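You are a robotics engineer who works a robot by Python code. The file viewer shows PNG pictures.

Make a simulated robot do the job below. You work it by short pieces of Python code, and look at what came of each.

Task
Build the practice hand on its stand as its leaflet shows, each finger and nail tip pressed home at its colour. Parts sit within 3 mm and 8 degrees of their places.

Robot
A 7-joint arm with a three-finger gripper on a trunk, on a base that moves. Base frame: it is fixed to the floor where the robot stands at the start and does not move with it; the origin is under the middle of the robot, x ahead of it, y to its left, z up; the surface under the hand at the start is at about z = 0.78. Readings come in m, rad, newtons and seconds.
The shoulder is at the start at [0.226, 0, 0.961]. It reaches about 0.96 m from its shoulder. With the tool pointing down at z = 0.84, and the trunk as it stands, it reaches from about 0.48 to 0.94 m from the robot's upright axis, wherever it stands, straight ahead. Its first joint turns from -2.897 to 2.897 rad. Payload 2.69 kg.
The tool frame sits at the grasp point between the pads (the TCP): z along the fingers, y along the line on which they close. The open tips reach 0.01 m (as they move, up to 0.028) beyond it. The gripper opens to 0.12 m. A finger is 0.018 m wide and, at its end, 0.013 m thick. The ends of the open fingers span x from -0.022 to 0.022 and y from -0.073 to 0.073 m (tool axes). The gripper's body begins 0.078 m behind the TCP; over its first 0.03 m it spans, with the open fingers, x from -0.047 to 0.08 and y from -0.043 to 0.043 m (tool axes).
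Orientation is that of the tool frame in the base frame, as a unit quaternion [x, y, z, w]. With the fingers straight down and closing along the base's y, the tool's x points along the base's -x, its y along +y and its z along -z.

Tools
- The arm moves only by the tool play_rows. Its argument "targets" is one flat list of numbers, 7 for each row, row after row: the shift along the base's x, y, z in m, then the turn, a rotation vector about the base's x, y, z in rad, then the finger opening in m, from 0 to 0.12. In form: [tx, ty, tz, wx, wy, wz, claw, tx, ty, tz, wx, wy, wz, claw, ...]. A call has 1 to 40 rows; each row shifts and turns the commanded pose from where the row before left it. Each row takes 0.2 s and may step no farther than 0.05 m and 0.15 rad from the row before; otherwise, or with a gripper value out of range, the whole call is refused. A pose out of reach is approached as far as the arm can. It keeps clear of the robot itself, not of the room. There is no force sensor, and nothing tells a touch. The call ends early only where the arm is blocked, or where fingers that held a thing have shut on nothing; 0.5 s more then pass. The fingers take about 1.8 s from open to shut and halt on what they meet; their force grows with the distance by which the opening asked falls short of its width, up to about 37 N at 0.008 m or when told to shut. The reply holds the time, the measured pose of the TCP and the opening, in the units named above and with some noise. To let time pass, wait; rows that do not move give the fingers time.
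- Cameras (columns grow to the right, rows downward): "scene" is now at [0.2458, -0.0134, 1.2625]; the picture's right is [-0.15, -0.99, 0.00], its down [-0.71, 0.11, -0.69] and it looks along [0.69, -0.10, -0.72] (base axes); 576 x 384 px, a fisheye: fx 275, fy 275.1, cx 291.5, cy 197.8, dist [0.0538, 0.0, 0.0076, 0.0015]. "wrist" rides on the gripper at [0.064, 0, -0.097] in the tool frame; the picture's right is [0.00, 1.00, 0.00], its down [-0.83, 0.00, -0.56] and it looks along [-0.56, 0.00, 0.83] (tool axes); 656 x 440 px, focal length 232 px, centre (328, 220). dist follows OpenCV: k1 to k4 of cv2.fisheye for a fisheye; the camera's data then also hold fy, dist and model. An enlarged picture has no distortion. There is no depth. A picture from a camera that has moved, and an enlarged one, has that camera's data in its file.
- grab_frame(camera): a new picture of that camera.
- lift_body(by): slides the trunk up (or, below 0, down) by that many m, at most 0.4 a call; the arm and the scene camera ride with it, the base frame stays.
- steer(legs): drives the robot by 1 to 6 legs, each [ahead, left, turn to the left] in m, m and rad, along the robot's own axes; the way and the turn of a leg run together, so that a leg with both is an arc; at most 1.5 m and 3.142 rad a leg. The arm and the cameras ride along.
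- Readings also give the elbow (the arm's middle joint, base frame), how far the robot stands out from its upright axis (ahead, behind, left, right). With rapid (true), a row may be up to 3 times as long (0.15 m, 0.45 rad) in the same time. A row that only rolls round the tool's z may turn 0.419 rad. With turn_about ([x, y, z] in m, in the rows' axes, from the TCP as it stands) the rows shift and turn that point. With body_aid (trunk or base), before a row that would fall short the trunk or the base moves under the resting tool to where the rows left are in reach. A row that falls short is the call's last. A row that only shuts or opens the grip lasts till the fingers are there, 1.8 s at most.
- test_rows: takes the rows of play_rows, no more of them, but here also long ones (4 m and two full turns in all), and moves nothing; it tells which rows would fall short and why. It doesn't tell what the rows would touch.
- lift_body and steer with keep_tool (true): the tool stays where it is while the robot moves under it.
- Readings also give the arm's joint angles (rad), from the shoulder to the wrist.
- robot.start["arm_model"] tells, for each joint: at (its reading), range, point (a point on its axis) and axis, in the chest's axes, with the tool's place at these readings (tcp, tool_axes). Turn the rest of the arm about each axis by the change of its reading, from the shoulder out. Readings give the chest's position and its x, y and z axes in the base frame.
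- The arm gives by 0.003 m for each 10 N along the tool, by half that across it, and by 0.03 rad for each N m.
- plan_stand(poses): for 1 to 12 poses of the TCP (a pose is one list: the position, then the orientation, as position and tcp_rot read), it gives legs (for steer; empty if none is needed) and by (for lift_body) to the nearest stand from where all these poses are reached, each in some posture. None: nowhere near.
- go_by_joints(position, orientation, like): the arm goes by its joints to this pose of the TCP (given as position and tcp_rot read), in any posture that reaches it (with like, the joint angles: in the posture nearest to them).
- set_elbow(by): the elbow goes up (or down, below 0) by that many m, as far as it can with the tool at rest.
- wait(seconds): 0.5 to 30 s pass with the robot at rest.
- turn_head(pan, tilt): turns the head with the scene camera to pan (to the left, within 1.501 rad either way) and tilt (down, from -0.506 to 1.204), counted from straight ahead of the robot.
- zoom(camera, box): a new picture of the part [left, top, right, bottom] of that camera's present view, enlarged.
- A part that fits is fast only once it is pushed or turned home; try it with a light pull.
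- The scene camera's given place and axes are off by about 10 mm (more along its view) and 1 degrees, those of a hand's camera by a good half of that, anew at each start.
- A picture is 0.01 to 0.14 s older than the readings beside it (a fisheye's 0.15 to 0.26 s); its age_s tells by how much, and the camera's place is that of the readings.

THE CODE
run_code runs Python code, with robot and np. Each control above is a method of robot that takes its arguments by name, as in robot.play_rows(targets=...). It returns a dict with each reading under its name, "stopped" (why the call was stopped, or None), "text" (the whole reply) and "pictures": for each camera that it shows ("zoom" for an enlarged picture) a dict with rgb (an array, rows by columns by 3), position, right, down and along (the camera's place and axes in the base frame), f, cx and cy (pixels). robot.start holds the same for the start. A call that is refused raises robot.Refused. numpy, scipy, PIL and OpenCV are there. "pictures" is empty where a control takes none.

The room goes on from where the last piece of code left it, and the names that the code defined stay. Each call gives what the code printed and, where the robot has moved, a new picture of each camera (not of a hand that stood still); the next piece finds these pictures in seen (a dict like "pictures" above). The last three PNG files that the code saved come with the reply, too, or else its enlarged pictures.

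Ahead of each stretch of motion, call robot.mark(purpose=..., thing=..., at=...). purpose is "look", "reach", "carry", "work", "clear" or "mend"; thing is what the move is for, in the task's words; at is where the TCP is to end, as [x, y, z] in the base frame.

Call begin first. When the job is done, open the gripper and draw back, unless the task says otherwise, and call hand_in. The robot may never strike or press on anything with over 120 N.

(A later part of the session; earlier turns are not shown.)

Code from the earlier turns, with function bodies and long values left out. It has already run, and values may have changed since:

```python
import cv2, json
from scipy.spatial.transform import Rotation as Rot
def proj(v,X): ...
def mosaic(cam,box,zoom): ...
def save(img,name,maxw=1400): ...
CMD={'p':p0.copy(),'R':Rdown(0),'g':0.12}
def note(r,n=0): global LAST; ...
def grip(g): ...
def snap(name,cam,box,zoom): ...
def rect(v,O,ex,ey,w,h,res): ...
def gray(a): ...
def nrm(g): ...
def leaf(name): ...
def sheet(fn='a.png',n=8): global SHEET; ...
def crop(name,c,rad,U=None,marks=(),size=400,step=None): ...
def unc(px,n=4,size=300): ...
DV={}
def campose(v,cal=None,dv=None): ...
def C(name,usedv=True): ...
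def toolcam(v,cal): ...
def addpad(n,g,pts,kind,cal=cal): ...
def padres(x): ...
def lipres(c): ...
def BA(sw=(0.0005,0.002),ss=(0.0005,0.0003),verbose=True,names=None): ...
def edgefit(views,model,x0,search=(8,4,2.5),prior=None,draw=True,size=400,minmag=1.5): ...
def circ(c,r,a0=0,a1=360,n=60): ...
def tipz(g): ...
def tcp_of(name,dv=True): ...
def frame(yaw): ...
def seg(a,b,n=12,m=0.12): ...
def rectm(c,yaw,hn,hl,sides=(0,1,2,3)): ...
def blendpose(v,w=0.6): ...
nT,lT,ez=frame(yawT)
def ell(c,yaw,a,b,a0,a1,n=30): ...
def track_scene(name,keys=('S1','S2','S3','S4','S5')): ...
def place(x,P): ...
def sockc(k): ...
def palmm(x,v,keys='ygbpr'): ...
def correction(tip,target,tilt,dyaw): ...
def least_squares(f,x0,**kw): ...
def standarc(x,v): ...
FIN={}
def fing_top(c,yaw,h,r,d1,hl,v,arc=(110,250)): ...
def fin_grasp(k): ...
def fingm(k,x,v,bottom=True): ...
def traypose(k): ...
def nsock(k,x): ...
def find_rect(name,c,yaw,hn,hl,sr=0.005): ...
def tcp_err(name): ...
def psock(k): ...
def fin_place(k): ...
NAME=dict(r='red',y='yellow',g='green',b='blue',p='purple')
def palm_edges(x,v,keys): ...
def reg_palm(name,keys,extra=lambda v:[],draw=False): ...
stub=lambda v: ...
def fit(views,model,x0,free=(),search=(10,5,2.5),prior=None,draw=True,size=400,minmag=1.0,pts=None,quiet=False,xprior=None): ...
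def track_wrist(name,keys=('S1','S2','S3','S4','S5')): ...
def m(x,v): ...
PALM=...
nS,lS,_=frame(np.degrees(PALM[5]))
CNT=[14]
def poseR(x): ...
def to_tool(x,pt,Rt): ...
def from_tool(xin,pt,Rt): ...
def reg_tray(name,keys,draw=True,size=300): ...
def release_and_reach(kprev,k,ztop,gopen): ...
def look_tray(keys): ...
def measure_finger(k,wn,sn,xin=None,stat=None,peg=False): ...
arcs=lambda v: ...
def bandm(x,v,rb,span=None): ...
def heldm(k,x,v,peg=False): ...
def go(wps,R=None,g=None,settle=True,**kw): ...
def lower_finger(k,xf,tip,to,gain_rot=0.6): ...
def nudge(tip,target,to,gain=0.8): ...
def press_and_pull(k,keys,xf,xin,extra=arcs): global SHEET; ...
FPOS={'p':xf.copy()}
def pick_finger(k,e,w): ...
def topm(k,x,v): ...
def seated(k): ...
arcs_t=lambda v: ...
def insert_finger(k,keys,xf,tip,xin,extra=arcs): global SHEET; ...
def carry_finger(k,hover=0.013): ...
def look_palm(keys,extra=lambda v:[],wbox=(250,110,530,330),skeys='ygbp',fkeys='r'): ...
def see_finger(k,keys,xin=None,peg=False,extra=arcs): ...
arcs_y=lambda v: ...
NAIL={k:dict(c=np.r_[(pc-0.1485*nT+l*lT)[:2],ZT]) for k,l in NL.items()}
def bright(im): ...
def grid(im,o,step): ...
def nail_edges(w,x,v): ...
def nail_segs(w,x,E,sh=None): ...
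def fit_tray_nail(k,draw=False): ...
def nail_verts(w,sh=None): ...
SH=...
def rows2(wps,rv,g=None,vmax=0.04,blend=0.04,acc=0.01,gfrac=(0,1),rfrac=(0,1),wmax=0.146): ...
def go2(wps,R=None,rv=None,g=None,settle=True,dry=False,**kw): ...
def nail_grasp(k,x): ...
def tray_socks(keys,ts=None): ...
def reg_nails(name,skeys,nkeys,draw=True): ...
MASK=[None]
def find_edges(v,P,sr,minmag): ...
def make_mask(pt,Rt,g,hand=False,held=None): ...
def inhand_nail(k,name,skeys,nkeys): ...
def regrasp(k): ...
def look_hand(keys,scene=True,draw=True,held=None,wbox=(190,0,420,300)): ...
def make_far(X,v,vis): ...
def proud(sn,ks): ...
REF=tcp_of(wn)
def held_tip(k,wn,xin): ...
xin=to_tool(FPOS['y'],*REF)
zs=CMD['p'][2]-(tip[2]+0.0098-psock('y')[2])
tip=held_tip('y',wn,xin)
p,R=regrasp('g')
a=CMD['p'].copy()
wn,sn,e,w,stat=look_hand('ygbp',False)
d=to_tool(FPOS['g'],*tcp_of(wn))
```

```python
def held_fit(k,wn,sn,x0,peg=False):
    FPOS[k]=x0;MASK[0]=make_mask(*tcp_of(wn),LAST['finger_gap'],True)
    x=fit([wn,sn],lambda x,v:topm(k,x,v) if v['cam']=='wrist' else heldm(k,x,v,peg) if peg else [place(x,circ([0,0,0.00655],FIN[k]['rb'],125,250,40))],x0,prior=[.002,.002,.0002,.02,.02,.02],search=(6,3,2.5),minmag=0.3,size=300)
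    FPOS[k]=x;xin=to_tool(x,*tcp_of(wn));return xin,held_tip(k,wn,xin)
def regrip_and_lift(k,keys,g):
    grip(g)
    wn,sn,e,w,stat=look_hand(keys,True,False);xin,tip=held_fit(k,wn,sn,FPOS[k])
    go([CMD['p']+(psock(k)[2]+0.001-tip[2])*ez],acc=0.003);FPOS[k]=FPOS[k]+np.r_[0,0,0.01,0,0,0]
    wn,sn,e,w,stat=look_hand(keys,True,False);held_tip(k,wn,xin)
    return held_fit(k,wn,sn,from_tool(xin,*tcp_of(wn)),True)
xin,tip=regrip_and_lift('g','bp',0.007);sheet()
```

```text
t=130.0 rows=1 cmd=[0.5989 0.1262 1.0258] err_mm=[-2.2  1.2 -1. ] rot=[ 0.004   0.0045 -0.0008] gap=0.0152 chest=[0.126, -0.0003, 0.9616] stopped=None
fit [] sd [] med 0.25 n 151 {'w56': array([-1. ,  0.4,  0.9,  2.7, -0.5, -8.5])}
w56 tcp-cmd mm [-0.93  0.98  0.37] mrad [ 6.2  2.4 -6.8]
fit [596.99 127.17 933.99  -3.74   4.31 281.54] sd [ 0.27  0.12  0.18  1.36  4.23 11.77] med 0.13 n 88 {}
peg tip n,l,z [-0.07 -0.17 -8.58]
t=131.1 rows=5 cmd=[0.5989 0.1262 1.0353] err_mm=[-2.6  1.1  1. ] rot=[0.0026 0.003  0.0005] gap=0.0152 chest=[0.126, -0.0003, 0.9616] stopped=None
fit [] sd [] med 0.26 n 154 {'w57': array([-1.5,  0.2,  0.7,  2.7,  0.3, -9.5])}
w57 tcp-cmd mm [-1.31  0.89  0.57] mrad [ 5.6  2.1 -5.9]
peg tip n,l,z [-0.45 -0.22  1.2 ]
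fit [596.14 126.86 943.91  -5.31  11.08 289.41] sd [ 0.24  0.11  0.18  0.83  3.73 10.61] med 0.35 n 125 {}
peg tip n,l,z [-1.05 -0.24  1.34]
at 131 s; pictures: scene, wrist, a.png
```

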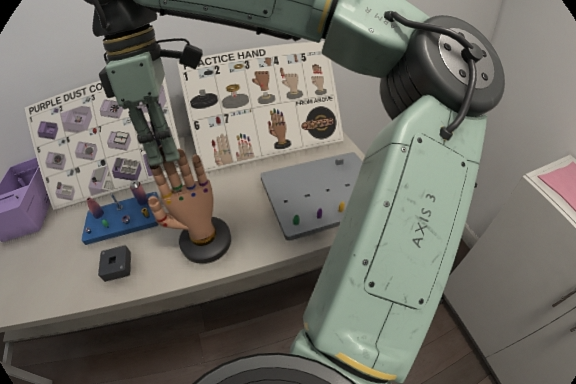

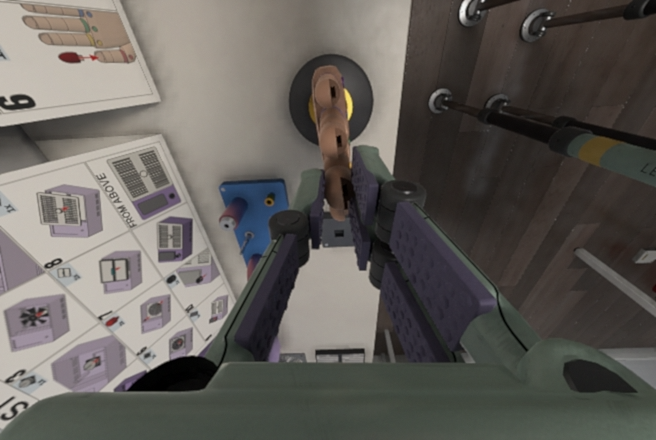

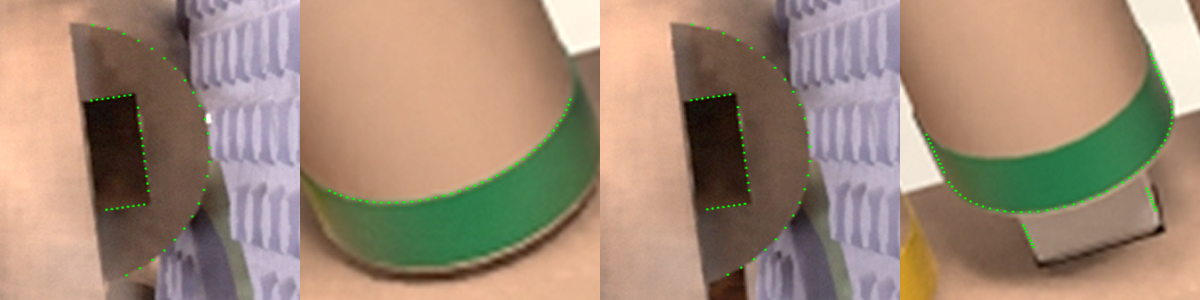

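```python
def reseat(k,keys,xin,tip,gopen):
    nudge(tip,psock(k),-0.002,0.7);FPOS[k]=FPOS[k]-np.r_[0,0,0.003,0,0,0]
    wn,sn,e,w,stat=look_hand(keys,False,False);tip=held_tip(k,wn,xin)
    assert tip[2]-psock(k)[2]<-0.001
    zs=CMD['p'][2]-(tip[2]+0.0097-psock(k)[2]);a=CMD['p'].copy();print('neutral',zs)
    go([[a[0],a[1],zs-0.005]],acc=0.002,vmax=0.003,settle=False);FPOS[k]=seated(k)
    go([[a[0],a[1],zs+0.0013]],acc=0.002,vmax=0.003)
    wn,sn,e,w,stat=look_hand(keys,True,False);tip=held_tip(k,wn,xin);pr=proud(sn,k)
    assert pr[k][1]<0.95 and tip[2]-psock(k)[2]<-0.0092
    go([[a[0],a[1],zs-0.0005]],acc=0.002,settle=False)
    grip(gopen)
    wn,sn,e,w,stat=look_hand(keys,True,False);pr=proud(sn,'ygbp');sheet()
reseat('g','bp',xin,tip,0.028)
```

```text
t=132.4 rows=6 cmd=[0.5995 0.1265 1.032 ] err_mm=[-2.2  1.8 -1.9] rot=[ 0.0041  0.0017 -0.0008] gap=0.0152 chest=[0.1259, -0.0003, 0.9616] stopped=None
fit [] sd [] med 0.24 n 153 {'w58': array([-1.3, -0.8,  0.5,  2.6,  0.9, -8.8])}
w58 tcp-cmd mm [-1.65  1.2  -0.13] mrad [ 3.7  2.3 -6.7]
peg tip n,l,z [-0.64  0.13 -2.7 ]
neutral 1.0250042923046339
t=133.6 rows=5 cmd=[0.5995 0.1265 1.02  ] err_mm=[-2.4  0.6  4.4] rot=[ 0.0028  0.0002 -0.0008] gap=0.0152 chest=[0.1256, 0.0006, 0.9612] stopped=None
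t=134.7 rows=5 cmd=[0.5995 0.1265 1.0263] err_mm=[-2.3  0.4 -1.9] rot=[ 0.0028  0.0002 -0.0008] gap=0.0152 chest=[0.1257, 0.0004, 0.9619] stopped=None
fit [] sd [] med 0.27 n 153 {'w59': array([-1.2,  0. ,  0.2,  3.2, -1.2, -9.2])}
w59 tcp-cmd mm [-1.64  0.8  -1.33] mrad [ 2.3 -1.  -8. ]
peg tip n,l,z [-0.45 -0.48 -9.61]
band top l,z {'g': [-0.06, 0.6]}
t=135.1 rows=1 cmd=[0.5995 0.1265 1.0245] err_mm=[-2.4  0.6 -0.1] rot=[-0.0028 -0.0002 -0.0023] gap=0.0152 chest=[0.1255, 0.0002, 0.9622] stopped=None
t=135.9 rows=1 cmd=[0.5995 0.1265 1.0245] err_mm=[-2.4  0.7 -0.1] rot=[ 0.      0.     -0.0023] gap=0.0285 chest=[0.1256, 0.0004, 0.962] stopped=None
fit [] sd [] med 0.24 n 150 {'w60': array([-1.1,  0.2,  0.6,  2.6, -1.8, -5.1])}
w60 tcp-cmd mm [-1.75  1.15  0.32] mrad [ 1.1 -2.2 -3.7]
band top l,z {'y': [-0.18, 0.55], 'g': [-0.04, 0.53], 'b': [-0.08, 1.68], 'p': [0.03, 0.54]}
at 136 s; pictures: scene, wrist, a.png
```

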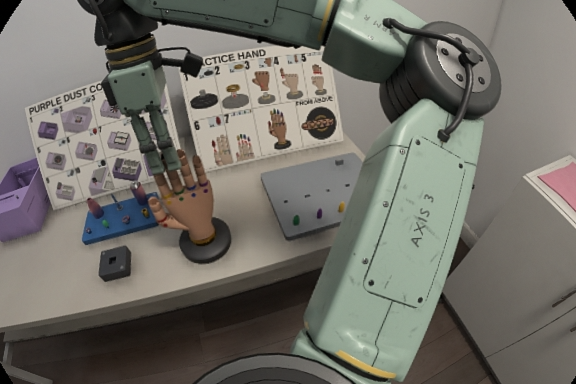

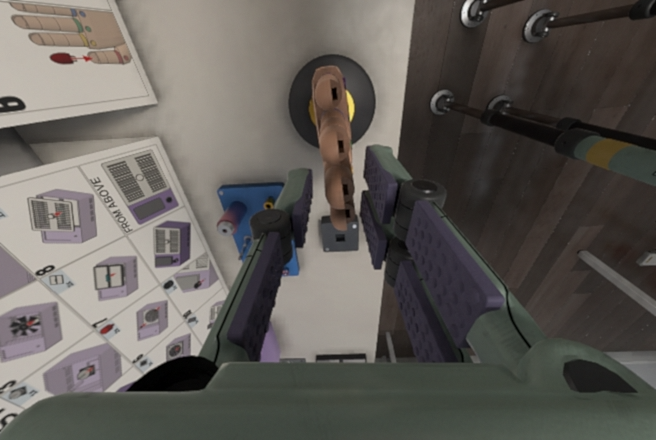

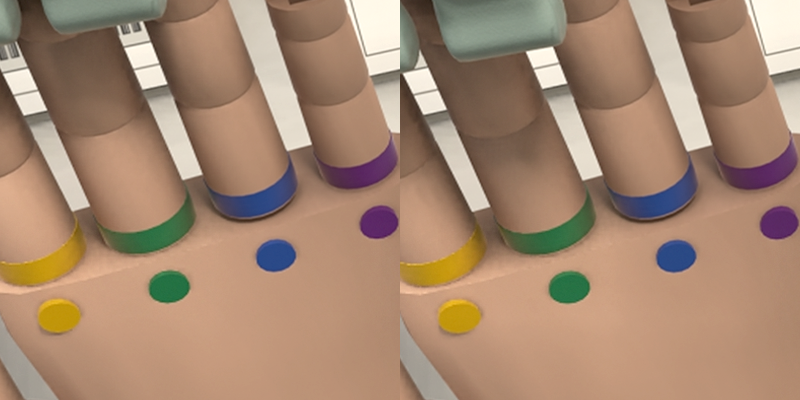

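```python
p,R=regrasp('b');a=CMD['p'].copy();e=np.array([-0.0011,0.001,0.0]);w=np.array([0.002,0,-0.002])
robot.mark(purpose='mend',thing='blue finger, standing proud of its socket',at=p.tolist())
go([p-e],R=Rot.from_rotvec(-w).as_matrix()@R,acc=0.005)
wn,sn,e,w,stat=look_hand('gbp',False)
d=to_tool(FPOS['b'],*tcp_of(wn));print(d[0]*1000,(tcp_of(wn)[0]-p)*1000);sheet('b.png')
if np.abs(tcp_of(wn)[0]-p)[:2].max()<0.0009:
    xin,tip=regrip_and_lift('b','gp',0.006);sheet()
```

```text
t=137.2 rows=6 cmd=[0.6044 0.1053 1.0126] err_mm=[-1.4  1.3 -0.8] rot=[ 0.0037 -0.0011 -0.0026] gap=0.0285 chest=[0.1256, 0.0004, 0.962] stopped=None
fit [] sd [] med 0.21 n 163 {'w61': array([-1.1,  0.1,  0.1,  3.9, -2. , -5.8])}
w61 tcp-cmd mm [-1.21  1.4  -0.04] mrad [ 6.  -1.8 -3.8]
[ 0.6428  0.8545 78.7427] [-0.1056  0.4047 -0.0388]
t=138.2 rows=1 cmd=[0.6044 0.1053 1.0126] err_mm=[-1.3  1.3 -0.9] rot=[ 0.0037 -0.0011 -0.0026] gap=0.0143 chest=[0.1256, 0.0004, 0.962] stopped=None
fit [] sd [] med 0.19 n 114 {'w62': array([-1.2,  0.2,  0.2,  3.3, -2.3, -5.9])}
w62 tcp-cmd mm [-1.24  1.46  0.  ] mrad [ 5.1 -2.1 -4.3]
fit [603.12 106.42 933.75  -2.48  -6.24 247.17] sd [ 0.29  0.11  0.18  1.55  5.4  12.37] med 0.12 n 82 {}
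peg tip n,l,z [ 0.48  0.22 -8.81]
t=139.3 rows=5 cmd=[0.6044 0.1053 1.0224] err_mm=[-1.   1.7  0.3] rot=[ 0.0037 -0.0011 -0.0026] gap=0.0143 chest=[0.1256, 0.0004, 0.962] stopped=None
fit [] sd [] med 0.16 n 122 {'w63': array([-0.8,  0.1,  0.4,  3.1, -1.8, -6.3])}
w63 tcp-cmd mm [-1.23  1.5  -0.02] mrad [ 5.4 -2.3 -4.6]
peg tip n,l,z [0.51 0.27 0.97]
fit [603.44 106.62 943.6    0.36 -11.33 234.06] sd [ 0.25  0.1   0.18  0.94  4.72 11.1 ] med 0.35 n 118 {}
peg tip n,l,z [0.89 0.34 1.05]
at 139 s; pictures: scene, wrist, b.png, a.png
```

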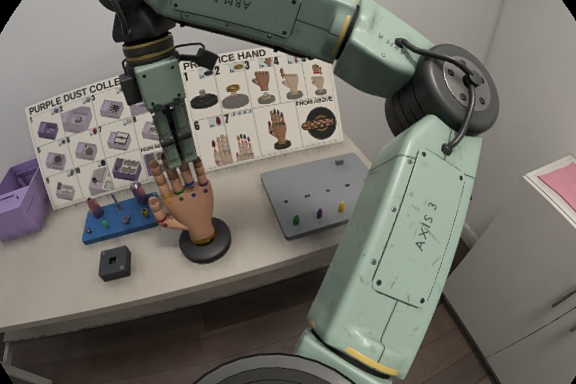

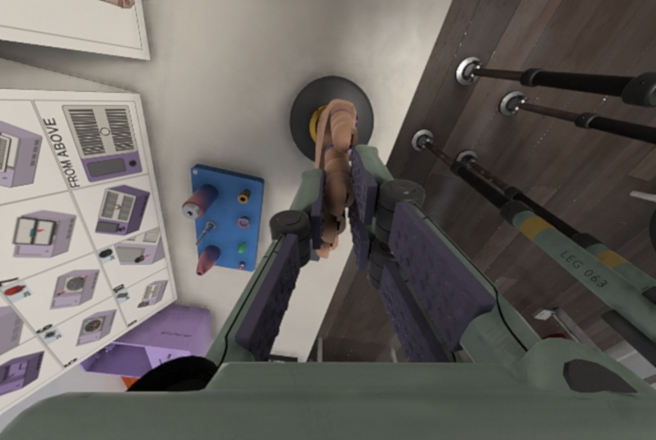

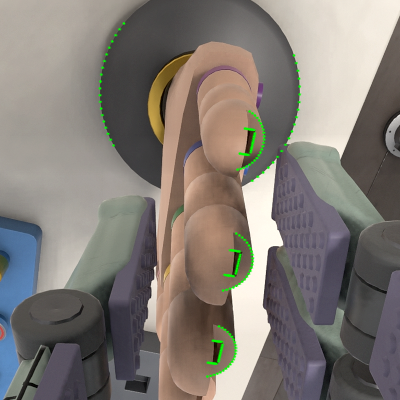

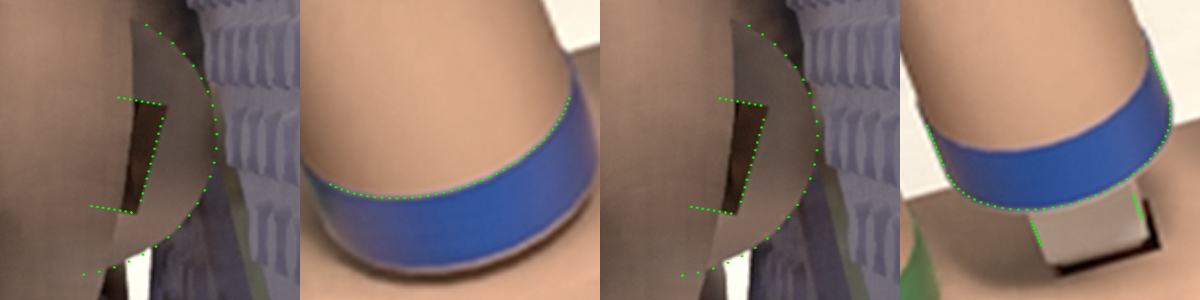

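```python
reseat('b','gp',xin,tip,0.024)
```

```text
t=140.6 rows=6 cmd=[0.6038 0.1049 1.0194] err_mm=[-1.3  2.8  1.1] rot=[ 0.0043 -0.0038 -0.0026] gap=0.0143 chest=[0.1256, 0.0004, 0.962] stopped=None
fit [] sd [] med 0.15 n 129 {'w64': array([-1.4,  0.1, -0. ,  3. , -2.2, -5.1])}
w64 tcp-cmd mm [-1.05  1.92  1.42] mrad [ 5.2 -4.  -4.7]
peg tip n,l,z [ 0.7   0.4  -0.55]
Traceback (most recent call last):
  File "code80", line 1, in <module>
    reseat('b','gp',xin,tip,0.024)
    ~~~~~~^^^^^^^^^^^^^^^^^^^^^^^^
  File "code78", line 4, in reseat
    assert tip[2]-psock(k)[2]<-0.001
           ^^^^^^^^^^^^^^^^^^^^^^^^^
AssertionError
at 141 s; pictures: scene, wrist, 1513_zoom.png, 1514_zoom.png, 1515_zoom.png
```

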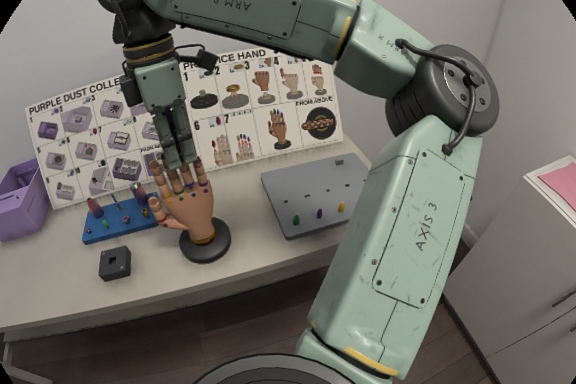

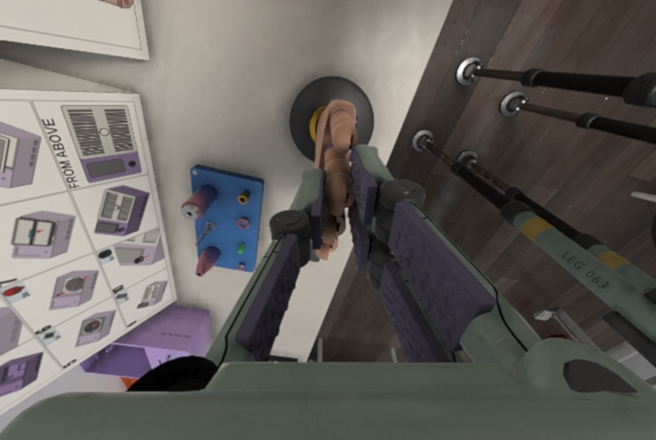

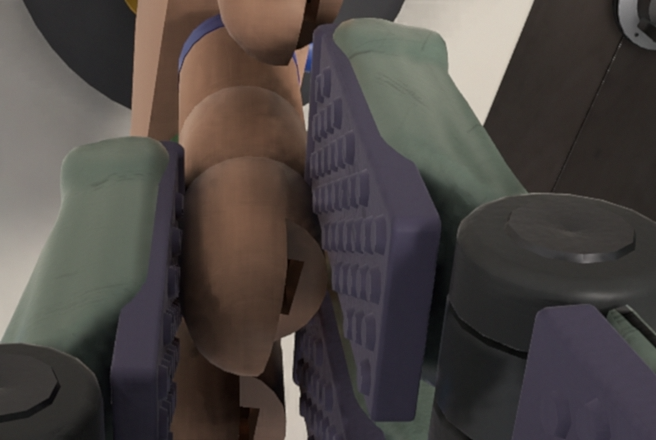

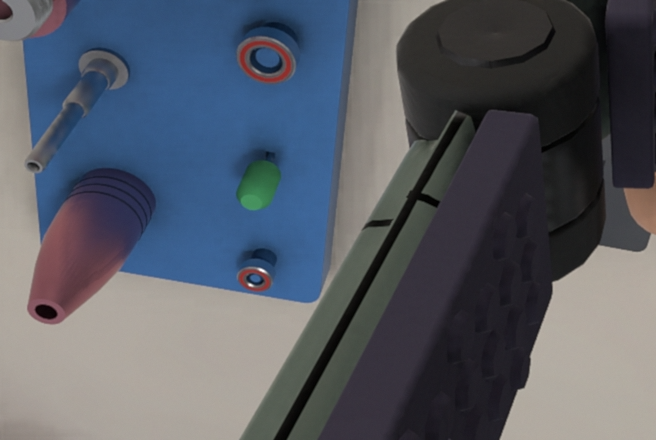

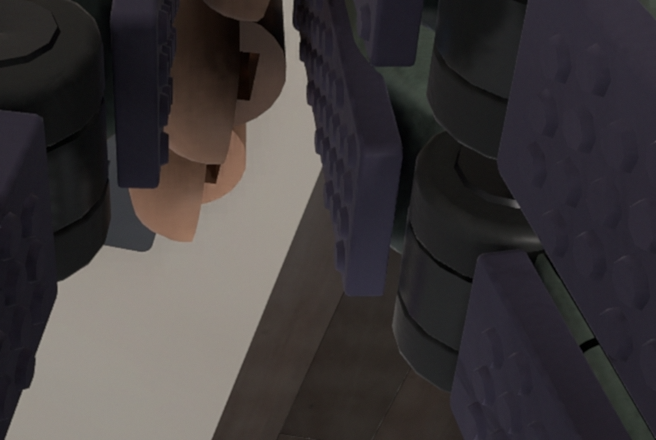

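```python
tip=held_tip('b','w64',xin);d=psock('b')-tip;d[2]=0
go([CMD['p']+d*1.1+0.001*ez,CMD['p']+d*1.1-0.0005*ez],acc=0.0008,blend=0.0002)
wn,sn,e,w,stat=look_hand('gp',False,False);tip=held_tip('b',wn,xin)
def finish_reseat(k,keys,xin,tip,gopen):
    assert tip[2]-psock(k)[2]<-0.0012
    zs=CMD['p'][2]-(tip[2]+0.0097-psock(k)[2]);a=CMD['p'].copy();print('neutral',zs)
    go([[a[0],a[1],zs-0.005]],acc=0.002,vmax=0.003,settle=False);FPOS[k]=seated(k)
    go([[a[0],a[1],zs+0.0013]],acc=0.002,vmax=0.003)
    wn,sn,e,w,stat=look_hand(keys,True,False);tip=held_tip(k,wn,xin);pr=proud(sn,k)
    assert pr[k][1]<0.95 and tip[2]-psock(k)[2]<-0.0092
    go([[a[0],a[1],zs-0.0005]],acc=0.002,settle=False)
    grip(gopen)
    wn,sn,e,w,stat=look_hand(keys,True,False);pr=proud(sn,'rygbp');sheet()
finish_reseat('b','gp',xin,tip,0.024)
```

```text
peg tip n,l,z [ 0.7   0.4  -0.55]
t=141.7 rows=5 cmd=[0.6032 0.1042 1.0189] err_mm=[-0.8  1.4 -0.2] rot=[ 0.0049 -0.0066 -0.001 ] gap=0.0143 chest=[0.1257, 0.0004, 0.962] stopped=None
fit [] sd [] med 0.17 n 127 {'w65': array([-1. , -0. ,  0.8,  3.2, -2.6, -6.1])}
w65 tcp-cmd mm [-1.04  1.9   0.92] mrad [ 7.2 -6.9 -4.4]
peg tip n,l,z [ 0.23  0.05 -1.55]
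neutral 1.0107047751569795
t=143.0 rows=6 cmd=[0.6032 0.1042 1.0057] err_mm=[-1.4  1.9  5.6] rot=[ 0.006  -0.0049 -0.001 ] gap=0.0143 chest=[0.1253, 0.0004, 0.9624] stopped=None
t=144.1 rows=5 cmd=[0.6032 0.1042 1.012 ] err_mm=[-1.2  1.9 -0.7] rot=[ 0.006  -0.0049 -0.001 ] gap=0.0143 chest=[0.1258, 0.0005, 0.962] stopped=None
fit [] sd [] med 0.19 n 114 {'w66': array([-0.3,  0.8, -0.5,  2.7, -1.2, -4.6])}
w66 tcp-cmd mm [-0.28  2.01 -0.58] mrad [ 6.5 -3.9 -2.6]
peg tip n,l,z [ 0.72 -0.04 -9.91]
band top l,z {'b': [-0.03, 0.48]}
t=144.5 rows=1 cmd=[0.6032 0.1042 1.0102] err_mm=[-1.1  2.   1.1] rot=[ 0.0043 -0.0038 -0.001 ] gap=0.0143 chest=[0.1257, 0.0004, 0.9621] stopped=None
t=145.1 rows=1 cmd=[0.6032 0.1042 1.0102] err_mm=[-1.7  2.2 -0.4] rot=[ 0.0003  0.0011 -0.001 ] gap=0.0245 chest=[0.1255, 0.0003, 0.9621] stopped=None
fit [] sd [] med 0.16 n 135 {'w67': array([-0.2,  0.7,  0.2, -0.3,  2.5, -2.6])}
w67 tcp-cmd mm [-2.02  1.46 -0.21] mrad [ 0.3  1.1 -2. ]
band top l,z {'r': [-0.1, 0.77], 'y': [-0.02, 0.59], 'g': [-0.09, 0.57], 'b': [-0.03, 0.63], 'p': [-0.03, 0.45]}
at 145 s; pictures: scene, wrist, a.png
```

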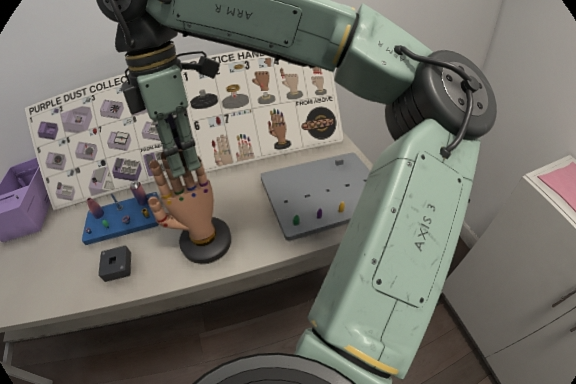

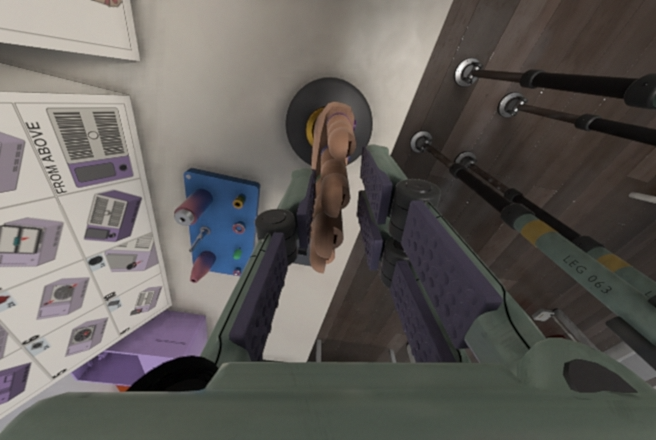

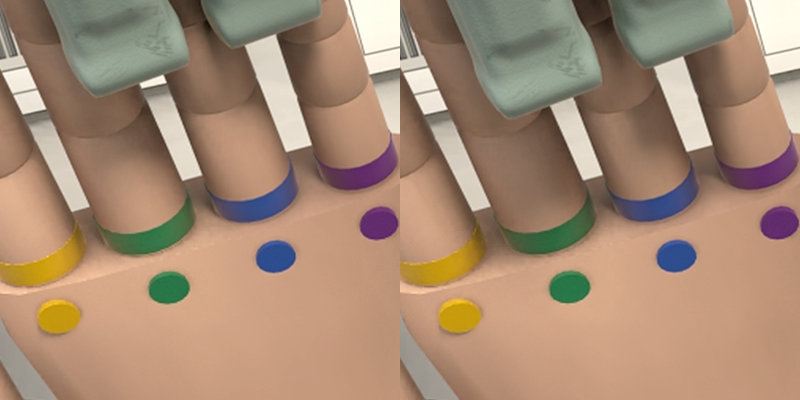

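```python
for k in 'ygbp': FPOS[k]=seated(k)+np.r_[-0.00007*lS,0,0,0]
def reach_nail(k,ztop,skeys,nkeys,lift=None,e0=np.array([-0.0006,0.0014,-0.0007]),w0=np.array([-0.001,0.005,0.006])):
    p,R=nail_grasp(k,NAIL[k]['x']);a=CMD['p'].copy()
    robot.mark(purpose='reach',thing=NAME[k]+' nail tip',at=p.tolist())
    p=p-e0;up=np.r_[a[:2],ztop] if lift is None else lift
    mid=np.r_[psock('p')[:2]-0.075*lS[:2],ztop]
    go2([up,mid,p+0.06*ez,p+0.009*ez],R=Rot.from_rotvec(-w0).as_matrix()@R,g=0.014,rfrac=(0.35,0.85),gfrac=(0.5,0.51),blend=0.04)
    i=CNT[0];CNT[0]+=1;wn=f'w{i}';MASK[0]=None
    blendpose(snap(wn,'wrist',[150,0,450,330],5),0.3)
    e,w=reg_nails(wn,skeys,nkeys,True);return wn,e,w
def pinch_nail(k,e,w,skeys,nkeys):
    p,R=nail_grasp(k,NAIL[k]['x'])
    go([p-e],R=Rot.from_rotvec(-w).as_matrix()@R,acc=0.004)
    i=CNT[0];CNT[0]+=2;wn=f'w{i}';MASK[0]=None
    blendpose(snap(wn,'wrist',[150,0,450,330],5),0.3);reg_nails(wn,skeys,nkeys,False)
    xin=to_tool(NAIL[k]['x'],*tcp_of(wn));want=to_tool(NAIL[k]['x'],p,R);d=xin[0]-want[0];print('nail in tool',xin[0]*1000,'off',d*1000)
    assert abs(d[1])<0.001 and abs(d[0])<0.0012 and abs(d[2])<0.0012
    grip(0.0);wn=f'w{i+1}'
    blendpose(snap(wn,'wrist',[150,0,450,330],5),0.3)
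    return wn,inhand_nail(k,wn,skeys,nkeys)
wn,e,w=reach_nail('r',1.06,'ygp','by');SHEET=[]
wn,xin=pinch_nail('r',e,w,'ygp','by');WREF=wn
snap('h2','scene',[95,125,300,270],6);leaf('h2');track_scene('h2');fit(['h2'],lambda x,v:[],[],free=['h2'],search=(0,),draw=False)
proud('h2','rygbp');SHEET[-1]=cv2.resize(SHEET[-1],(500,500));sheet()
```

```text
t=148.6 rows=17 cmd=[ 0.6338 -0.2269  0.8446] err_mm=[-3.1  1.9  0.9] rot=[-0.0002 -0.0035  0.0017] gap=0.0145 chest=[0.1256, 0.0004, 0.9622] stopped=None
fit [] sd [] med 0.25 n 271 {'w68': array([-0.2,  0.2, -0.9,  3.1,  0.9,  0.6])}
w68 tcp-cmd mm [-0.71  0.91 -0.32] mrad [ 3.1 -0.1  4.5]
t=149.7 rows=5 cmd=[ 0.6339 -0.2264  0.8352] err_mm=[-1.8  2.1 -0.3] rot=[0.0056 0.003  0.0002] gap=0.0145 chest=[0.1256, 0.0004, 0.9622] stopped=None
fit [] sd [] med 0.26 n 334 {'w69': array([ 0.3, -0.1, -1. ,  2.9,  0.8, -0.9])}
w69 tcp-cmd mm [-0.94  1.19 -0.57] mrad [7.2 2.8 3.1]
nail in tool [ 6.0012 -2.5212 40.8801] off [ 0.5012 -0.2712 -0.2787]
t=150.7 rows=1 cmd=[ 0.6339 -0.2264  0.8352] err_mm=[-1.8  2.3 -0.3] rot=[-0.0031  0.005   0.0002] gap=0.0043 chest=[0.1256, 0.0004, 0.9622] stopped=None
fit [] sd [] med 0.39 n 381 {'w70': array([-0.7,  1. , -0.6, -0.5,  2.5, -1.7])}
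w70 tcp-cmd mm [-0.91  1.49 -0.46] mrad [-2.1  4.7  2.8]
fit [ 636.14 -230.71  793.7     7.46   -8.32  211.76] sd [0.06 0.07 0.1  4.89 2.55 5.33] med 0.18 n 103 {}
fit [ 636.22 -230.74  793.7     3.77  -11.56  207.57] sd [0.05 0.06 0.1  4.51 2.14 5.15] med 0.13 n 104 {}
moved [ -0.2   -0.27   0.     3.77 -11.56  21.94] in hand [ 6.17 -2.34 41.02]
fit [] sd [] med 0.12 n 75 {'h2': array([ 0.1,  0. ,  0.1, -0. ,  0.1, -0.1])}
band top l,z {'r': [-0.19, 0.79], 'y': [-0.24, 0.59], 'g': [-0.17, 0.55], 'b': [-0.11, 0.63], 'p': [-0.1, 0.45]}
at 151 s; pictures: scene, wrist, a.png
```

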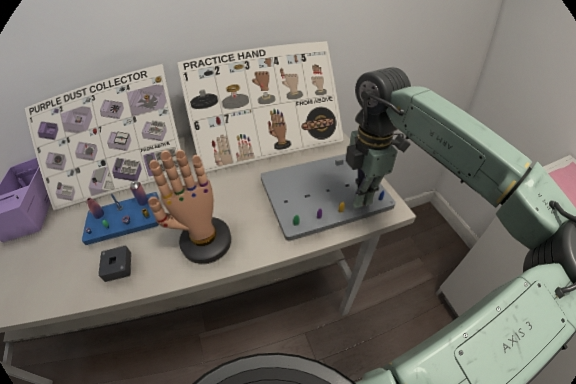

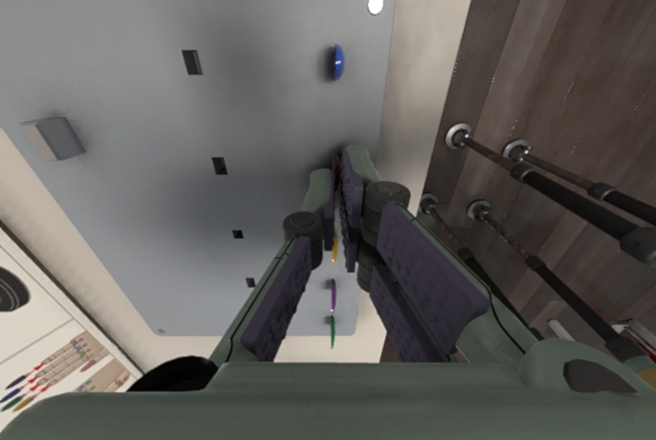

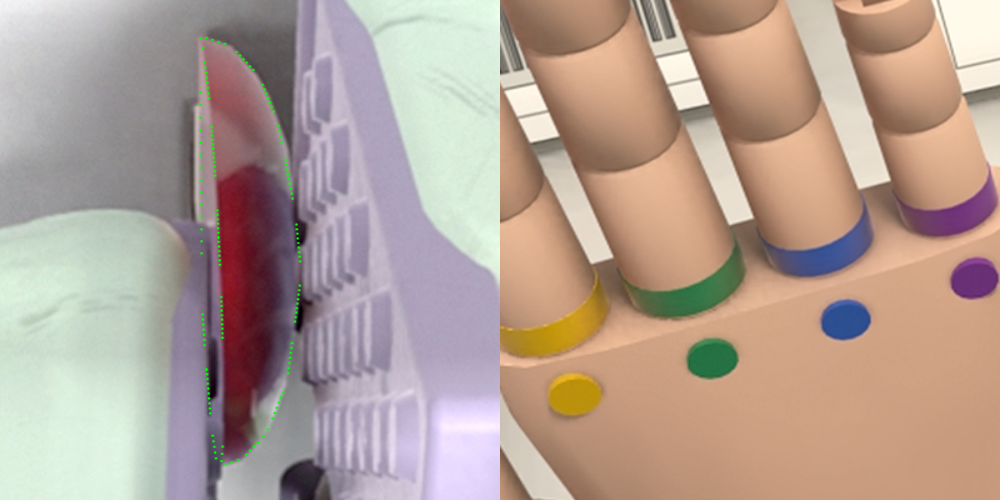

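```python
PEG=np.array([-0.00100,0.0013,0.007])
def nail_seat(k):
    return np.r_[nsock(k,FPOS[k])-PEG[0]*nS,0,0,PALM[5]]
def tcp_for(x,xin):
    R=poseR(x)@xin[1].T;return x[:3]-R@xin[0],R
def flat_in_hand(xin,k,keep=0.5):
    R0=nail_grasp(k,np.zeros(6))[1].T;w=Rot.from_matrix(xin[1]@R0.T).as_rotvec();print('in-hand turn mrad',(w*1000).round(1))
    return xin[0],Rot.from_rotvec(w*[keep,1,keep]).as_matrix()@R0
q,R=tcp_for(nail_seat('r'),flat_in_hand(xin,'r'));a=CMD['p'].copy();print(q)
E0=np.array([-0.0013,0.0013,0]);q=q-E0
robot.mark(purpose='carry',thing='red nail tip',at=q.tolist())
go2([[a[0],a[1],0.92],np.r_[psock('p')[:2]-0.06*lS[:2],1.085],np.r_[q[:2]+0.012*lS[:2],1.09],np.r_[q[:2]+0.008*lS[:2],1.05]],R=R,acc=0.007,blend=0.05,rfrac=(0.2,0.8))
def look_held(k,keys,xin,refit=True,draw=True,pr=(.0005,.0005,.0003,.01,.01,.01)):
    x0=from_tool(xin,CMD['p']+E0,CMD['R'])
    wn,sn,e,w,stat=look_hand(keys,True,draw,held=(k,x0))
    return wn,sn,e,w,from_tool(xin,*tcp_of(wn))
wn,sn,e,w,xn=look_held('r','ygbp',xin)
snap(sn+'b','scene',[100,105,190,180],6);DV[sn+'b']=DV[sn]
crop(wn,proj(C(wn),place(xn,[0,0,0.008])),110,size=400,marks=proj(C(wn),place(xn,nail_verts(NAIL['r']['w'])[[0,1,45,46]])))
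SHEET.append(grid(bright(rect(C(sn+'b'),place(xn,[-0.0023,0.01,0.01]),-lS,-ez,0.02001,0.02001,0.00005)),(200,200),20));sheet()
```

```text
in-hand turn mrad [ 17.7  -5.6 -23.6]
[0.5785 0.1798 0.9659]
t=155.2 rows=22 cmd=[0.5777 0.1862 1.05  ] err_mm=[-1.6  1.1  1.1] rot=[-0.0009  0.0046 -0.001 ] gap=0.0043 chest=[0.1251, -0.0004, 0.9603] stopped=None
fit [] sd [] med 0.36 n 157 {'w71': array([-1.2,  0.6,  0.5,  0.7,  0.6, -0.9])}
w71 tcp-cmd mm [-1.72  1.88  0.21] mrad [1.3 2.7 3.6]
at 155 s; pictures: scene, wrist, a.png
```

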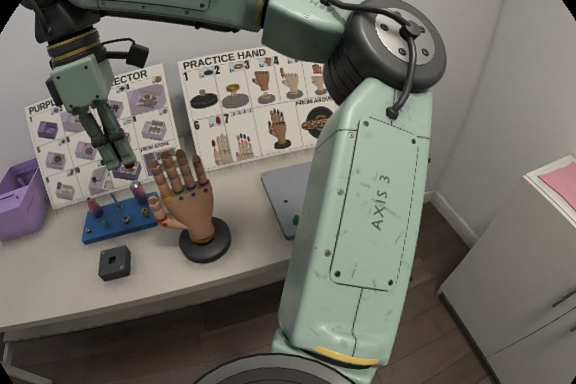

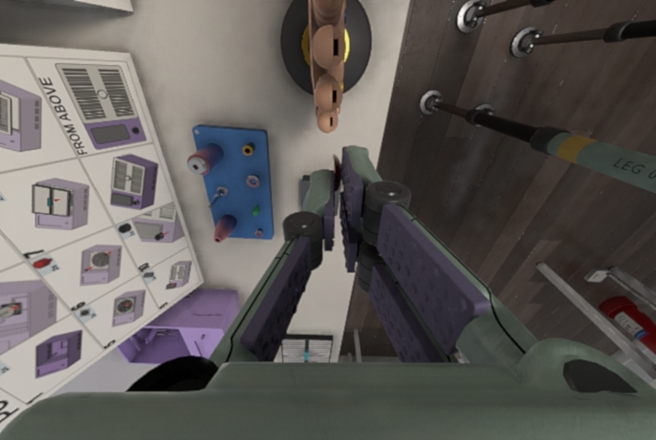

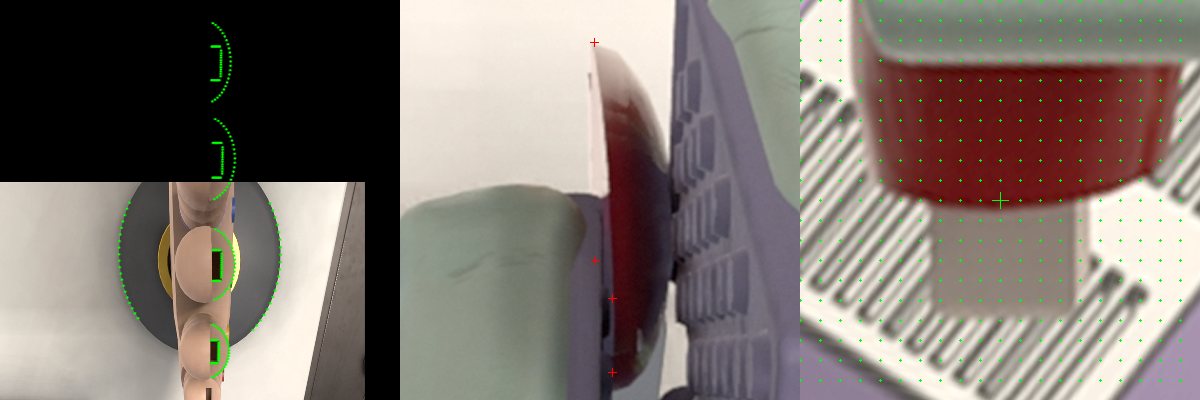

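```python
def pegm(k,x,v,pg=None):
    pg=PEG if pg is None else pg;hl=FIN[k]['hl']-0.0002;f=pg[0]-pg[1]
    return [place(x,P) for P in [seg([f,hl,-0.001],[f,hl,-pg[2]+0.0005],10),seg([pg[0]+pg[1],-hl,-0.0025],[pg[0]+pg[1],-hl,-pg[2]+0.0005],8),seg([f,hl,-pg[2]],[f,-hl,-pg[2]],10)]]
k='r';N=NAIL[k];MASK[0]=make_mask(*tcp_of(wn),LAST['finger_gap']);sb=sn+'b'
E={n:nail_edges(N['w'],xn,C(n)) for n in (wn,sb)}
xw=fit([wn],lambda x,v:nail_segs(N['w'],x,E[v['name']]),xn,prior=[.0005,.0005,.0001,.03,.03,.03],search=(5,3,2),draw=True)
print((xw-xn)*1000)
xj=fit([wn,sb],lambda x,v:nail_segs(N['w'],x,E[v['name']],np.r_[SH[:4],x[7],SH[5:]])+(pegm(k,x,v,np.r_[PEG[:2],x[6]]) if v['cam']=='scene' else []),np.r_[xn,0.006,0.004],prior=[.0005,.0005,.001,.03,.03,.03,.001,.001],search=(5,3,2))
print((xj[:6]-xn)*1000);sheet()
im=rect(C(wn),place(xw,[0.002,0.011,0]),-lS,-nS,0.022,0.008,0.00002);save(grid(im,(550,100),50),'b.png')
```

```text
fit [ 579.55  182.57 1009.19    7.43  -13.6   276.83] sd [0.05 0.07 0.1  3.91 2.16 4.18] med 0.18 n 121 {}
[ 0.1674  0.1294  0.0024  3.7127 -7.7789 -5.2224]
fit [ 579.65  182.4  1009.83   13.77  -12.4   274.78    6.96    4.58] sd [0.04 0.04 0.06 3.28 1.87 4.26 0.13 0.07] med 0.18 n 184 {}
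[ 0.264  -0.0334  0.6443 10.0564 -6.5805 -7.2714]
at 155 s; pictures: a.png, b.png
```

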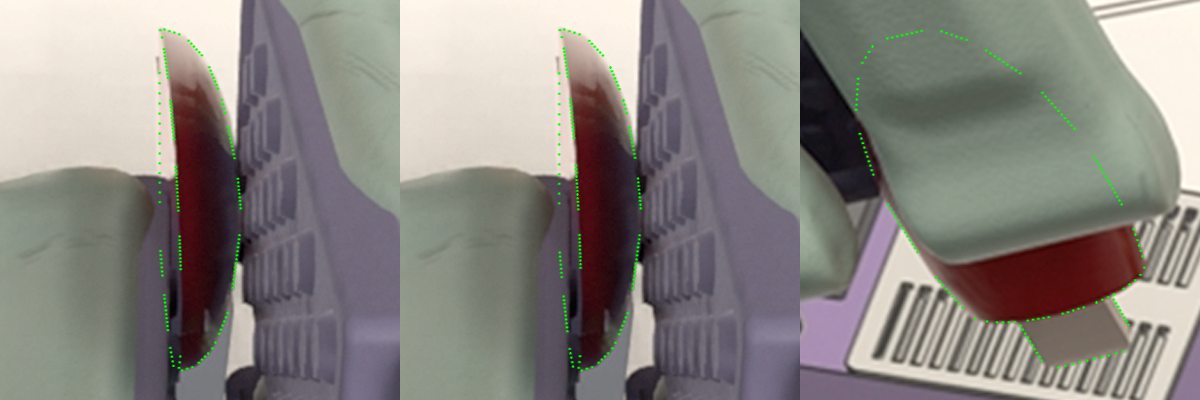

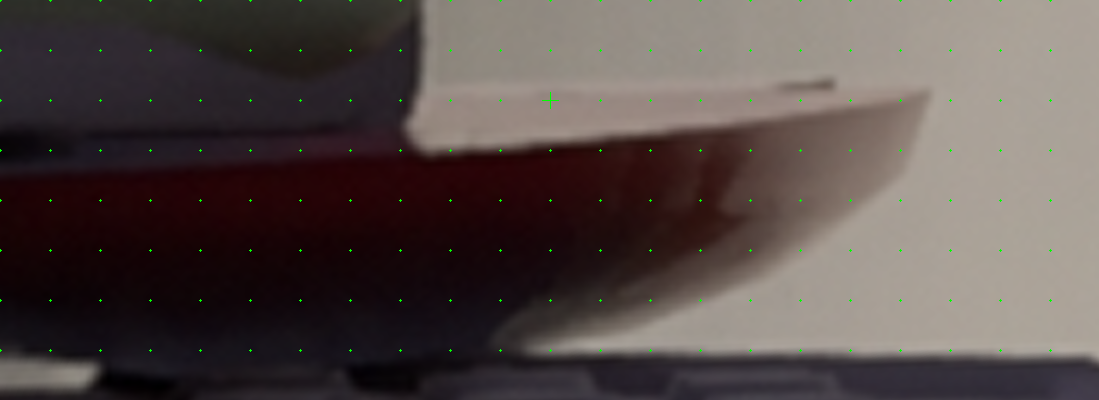

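```python
xin=to_tool(xj[:6],*tcp_of(wn));xin=(xin[0],flat_in_hand(xin,'r',0.6)[1]);print(xin[0]*1000)
def nail_tip(k,xn):
    tip=place(xn,[PEG[0],0,-PEG[2]]);T=nsock(k,FPOS[k]);d=(tip-T)*1000
    print('nail peg tip n,l,z',np.round([d@nS,d@lS,d[2]],2),'tilt',xn[3:5].round(3),'dyaw',np.degrees(xn[5]-PALM[5]).round(1));return tip,T
def scene_check(k,sn,wn,xn,peg=True):
    """l and height of the held nail as the scene camera sees it"""
    N=NAIL[k];MASK[0]=make_mask(*tcp_of(wn),LAST['finger_gap'],True);E=nail_edges(N['w'],xn,C(sn));mv=lambda x:xn+np.r_[x[0]*lS+x[1]*ez,0,0,0]
    d=fit([sn],lambda x,v:nail_segs(N['w'],mv(x),E)+(pegm(k,mv(x),v) if peg else []),[0,0],search=(5,3,2),size=400,quiet=True,prior=[.001,.001]);print('scene says dl,dz',(d*1000).round(2))
    crop(sn,proj(C(sn),nsock(k,FPOS[k])+0.003*ez),50,size=400);return mv(d)
q,R=tcp_for(nail_seat('r'),xin);E0=e.copy();R=Rot.from_rotvec(-w).as_matrix()@R
h=q-E0-0.0015*nS
go([h+0.035*ez+0.001*lS,h+0.0105*ez],R=R,acc=0.005,vmax=0.02,rfrac=(0,0.5),blend=0.01)
wn,sn,e,w,xn=look_held('r','ygbp',xin);tip,T=nail_tip('r',xn);xs=scene_check('r',sn,wn,xn);sheet()
```

```text
in-hand turn mrad [ 26.7 -13.7 -16.4]
[ 6.2694 -2.5822 40.3775]
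t=157.1 rows=9 cmd=[0.5787 0.1779 0.9755] err_mm=[-1.6  1.6  0.4] rot=[0.0024 0.0057 0.0021] gap=0.0043 chest=[0.1259, 0.0, 0.9619] stopped=None
fit [] sd [] med 0.38 n 135 {'w72': array([-1. ,  1.3, -0.6,  2.7, -1.8,  1.4])}
w72 tcp-cmd mm [-1.33  1.67 -0.5 ] mrad [4.  1.8 5.9]
nail peg tip n,l,z [-1.1  -0.18  2.78] tilt [ 0.003 -0.001] dyaw 0.1
scene says dl,dz [0.25 0.27]
at 157 s; pictures: scene, wrist, a.png
```

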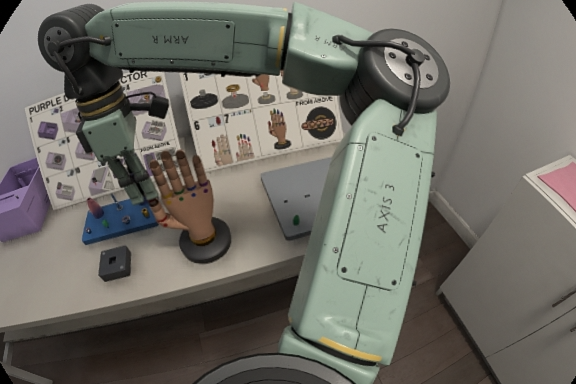

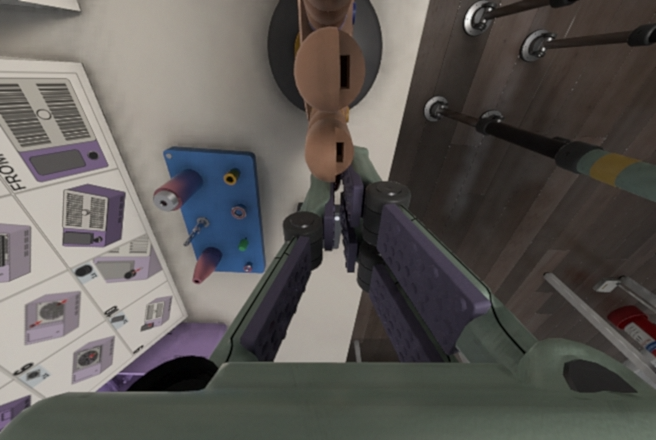

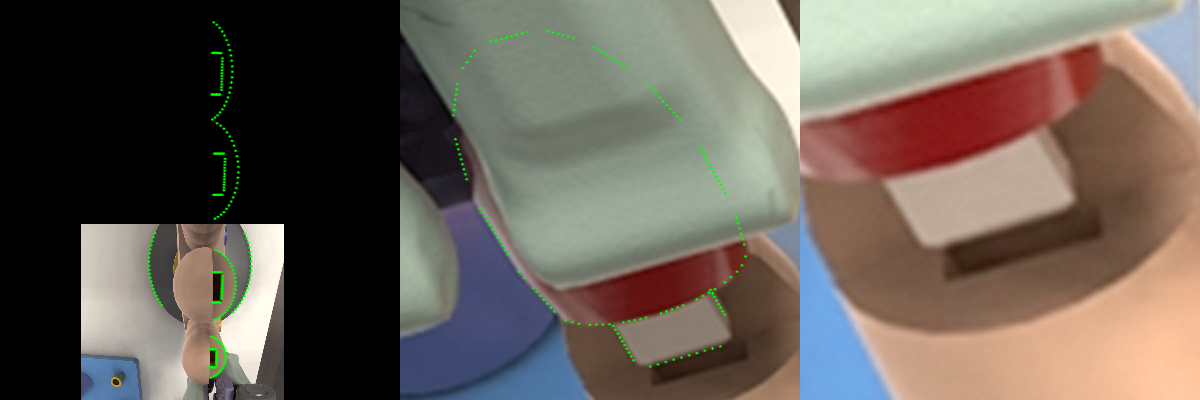

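```python
def see_nail(k,keys,xin,peg=True):
    global SHEET;SHEET=[]
    wn,sn,e,w,xn=look_held(k,keys,xin);xs=scene_check(k,sn,wn,xn,peg)
    xm=(xn+2*xs)/3 if peg else xn;tip,T=nail_tip(k,xm);return wn,sn,xm,tip,T
def enter_nail(k,keys,xin,tip,T):
    for to in (0.0012,0.0008,0.0008):
        d=T+0.0002*nS-tip
        if abs(d@lS)<0.00045 and -0.0005<d@nS<0.0006 and -d[2]<0.002: break
        d[2]=min(0,d[2]+to);go([CMD['p']+d],acc=0.0015,vmax=0.002)
        wn,sn,xm,tip,T=see_nail(k,keys,xin)
    d=T-tip;assert abs(d@lS)<0.0006 and abs(d@nS)<0.0006
    robot.mark(purpose='work',thing=f'press the {NAME[k]} nail tip home',at=(CMD['p']+[0,0,d[2]-0.007]).tolist())
    nudge(tip,T+0.0001*nS,-0.0018,0.7)
    return see_nail(k,keys,xin,False)
tip,T=nail_tip('r',(xn+2*xs)/3)
wn,sn,xm,tip,T=enter_nail('r','yg',xin,tip,T);sheet()
```

```text
nail peg tip n,l,z [-1.1  -0.02  2.96] tilt [ 0.003 -0.001] dyaw 0.1
t=158.0 rows=4 cmd=[0.5799 0.1783 0.9737] err_mm=[-1.7  0.7  0.2] rot=[-0.      0.0025  0.0006] gap=0.0043 chest=[0.1259, 0.0, 0.9619] stopped=None
fit [] sd [] med 0.47 n 120 {'w73': array([-0.4,  0.3, -0.7,  2.2,  2.3, -0.4])}
w73 tcp-cmd mm [-0.72  1.49 -0.64] mrad [3.2 3.4 3. ]
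scene says dl,dz [ 0.37 -0.22]
nail peg tip n,l,z [ 0.65 -0.27  0.74] tilt [0.002 0.001] dyaw -0.0
Traceback (most recent call last):
  File "code86", line 16, in <module>
    wn,sn,xm,tip,T=enter_nail('r','yg',xin,tip,T);sheet()
                   ~~~~~~~~~~^^^^^^^^^^^^^^^^^^^^
  File "code86", line 11, in enter_nail
    d=T-tip;assert abs(d@lS)<0.0006 and abs(d@nS)<0.0006
                   ^^^^^^^^^^^^^^^^^^^^^^^^^^^^^^^^^^^^^
AssertionError
at 158 s; pictures: scene, wrist, 1707_zoom.png, 1708_zoom.png, 1709_zoom.png
```

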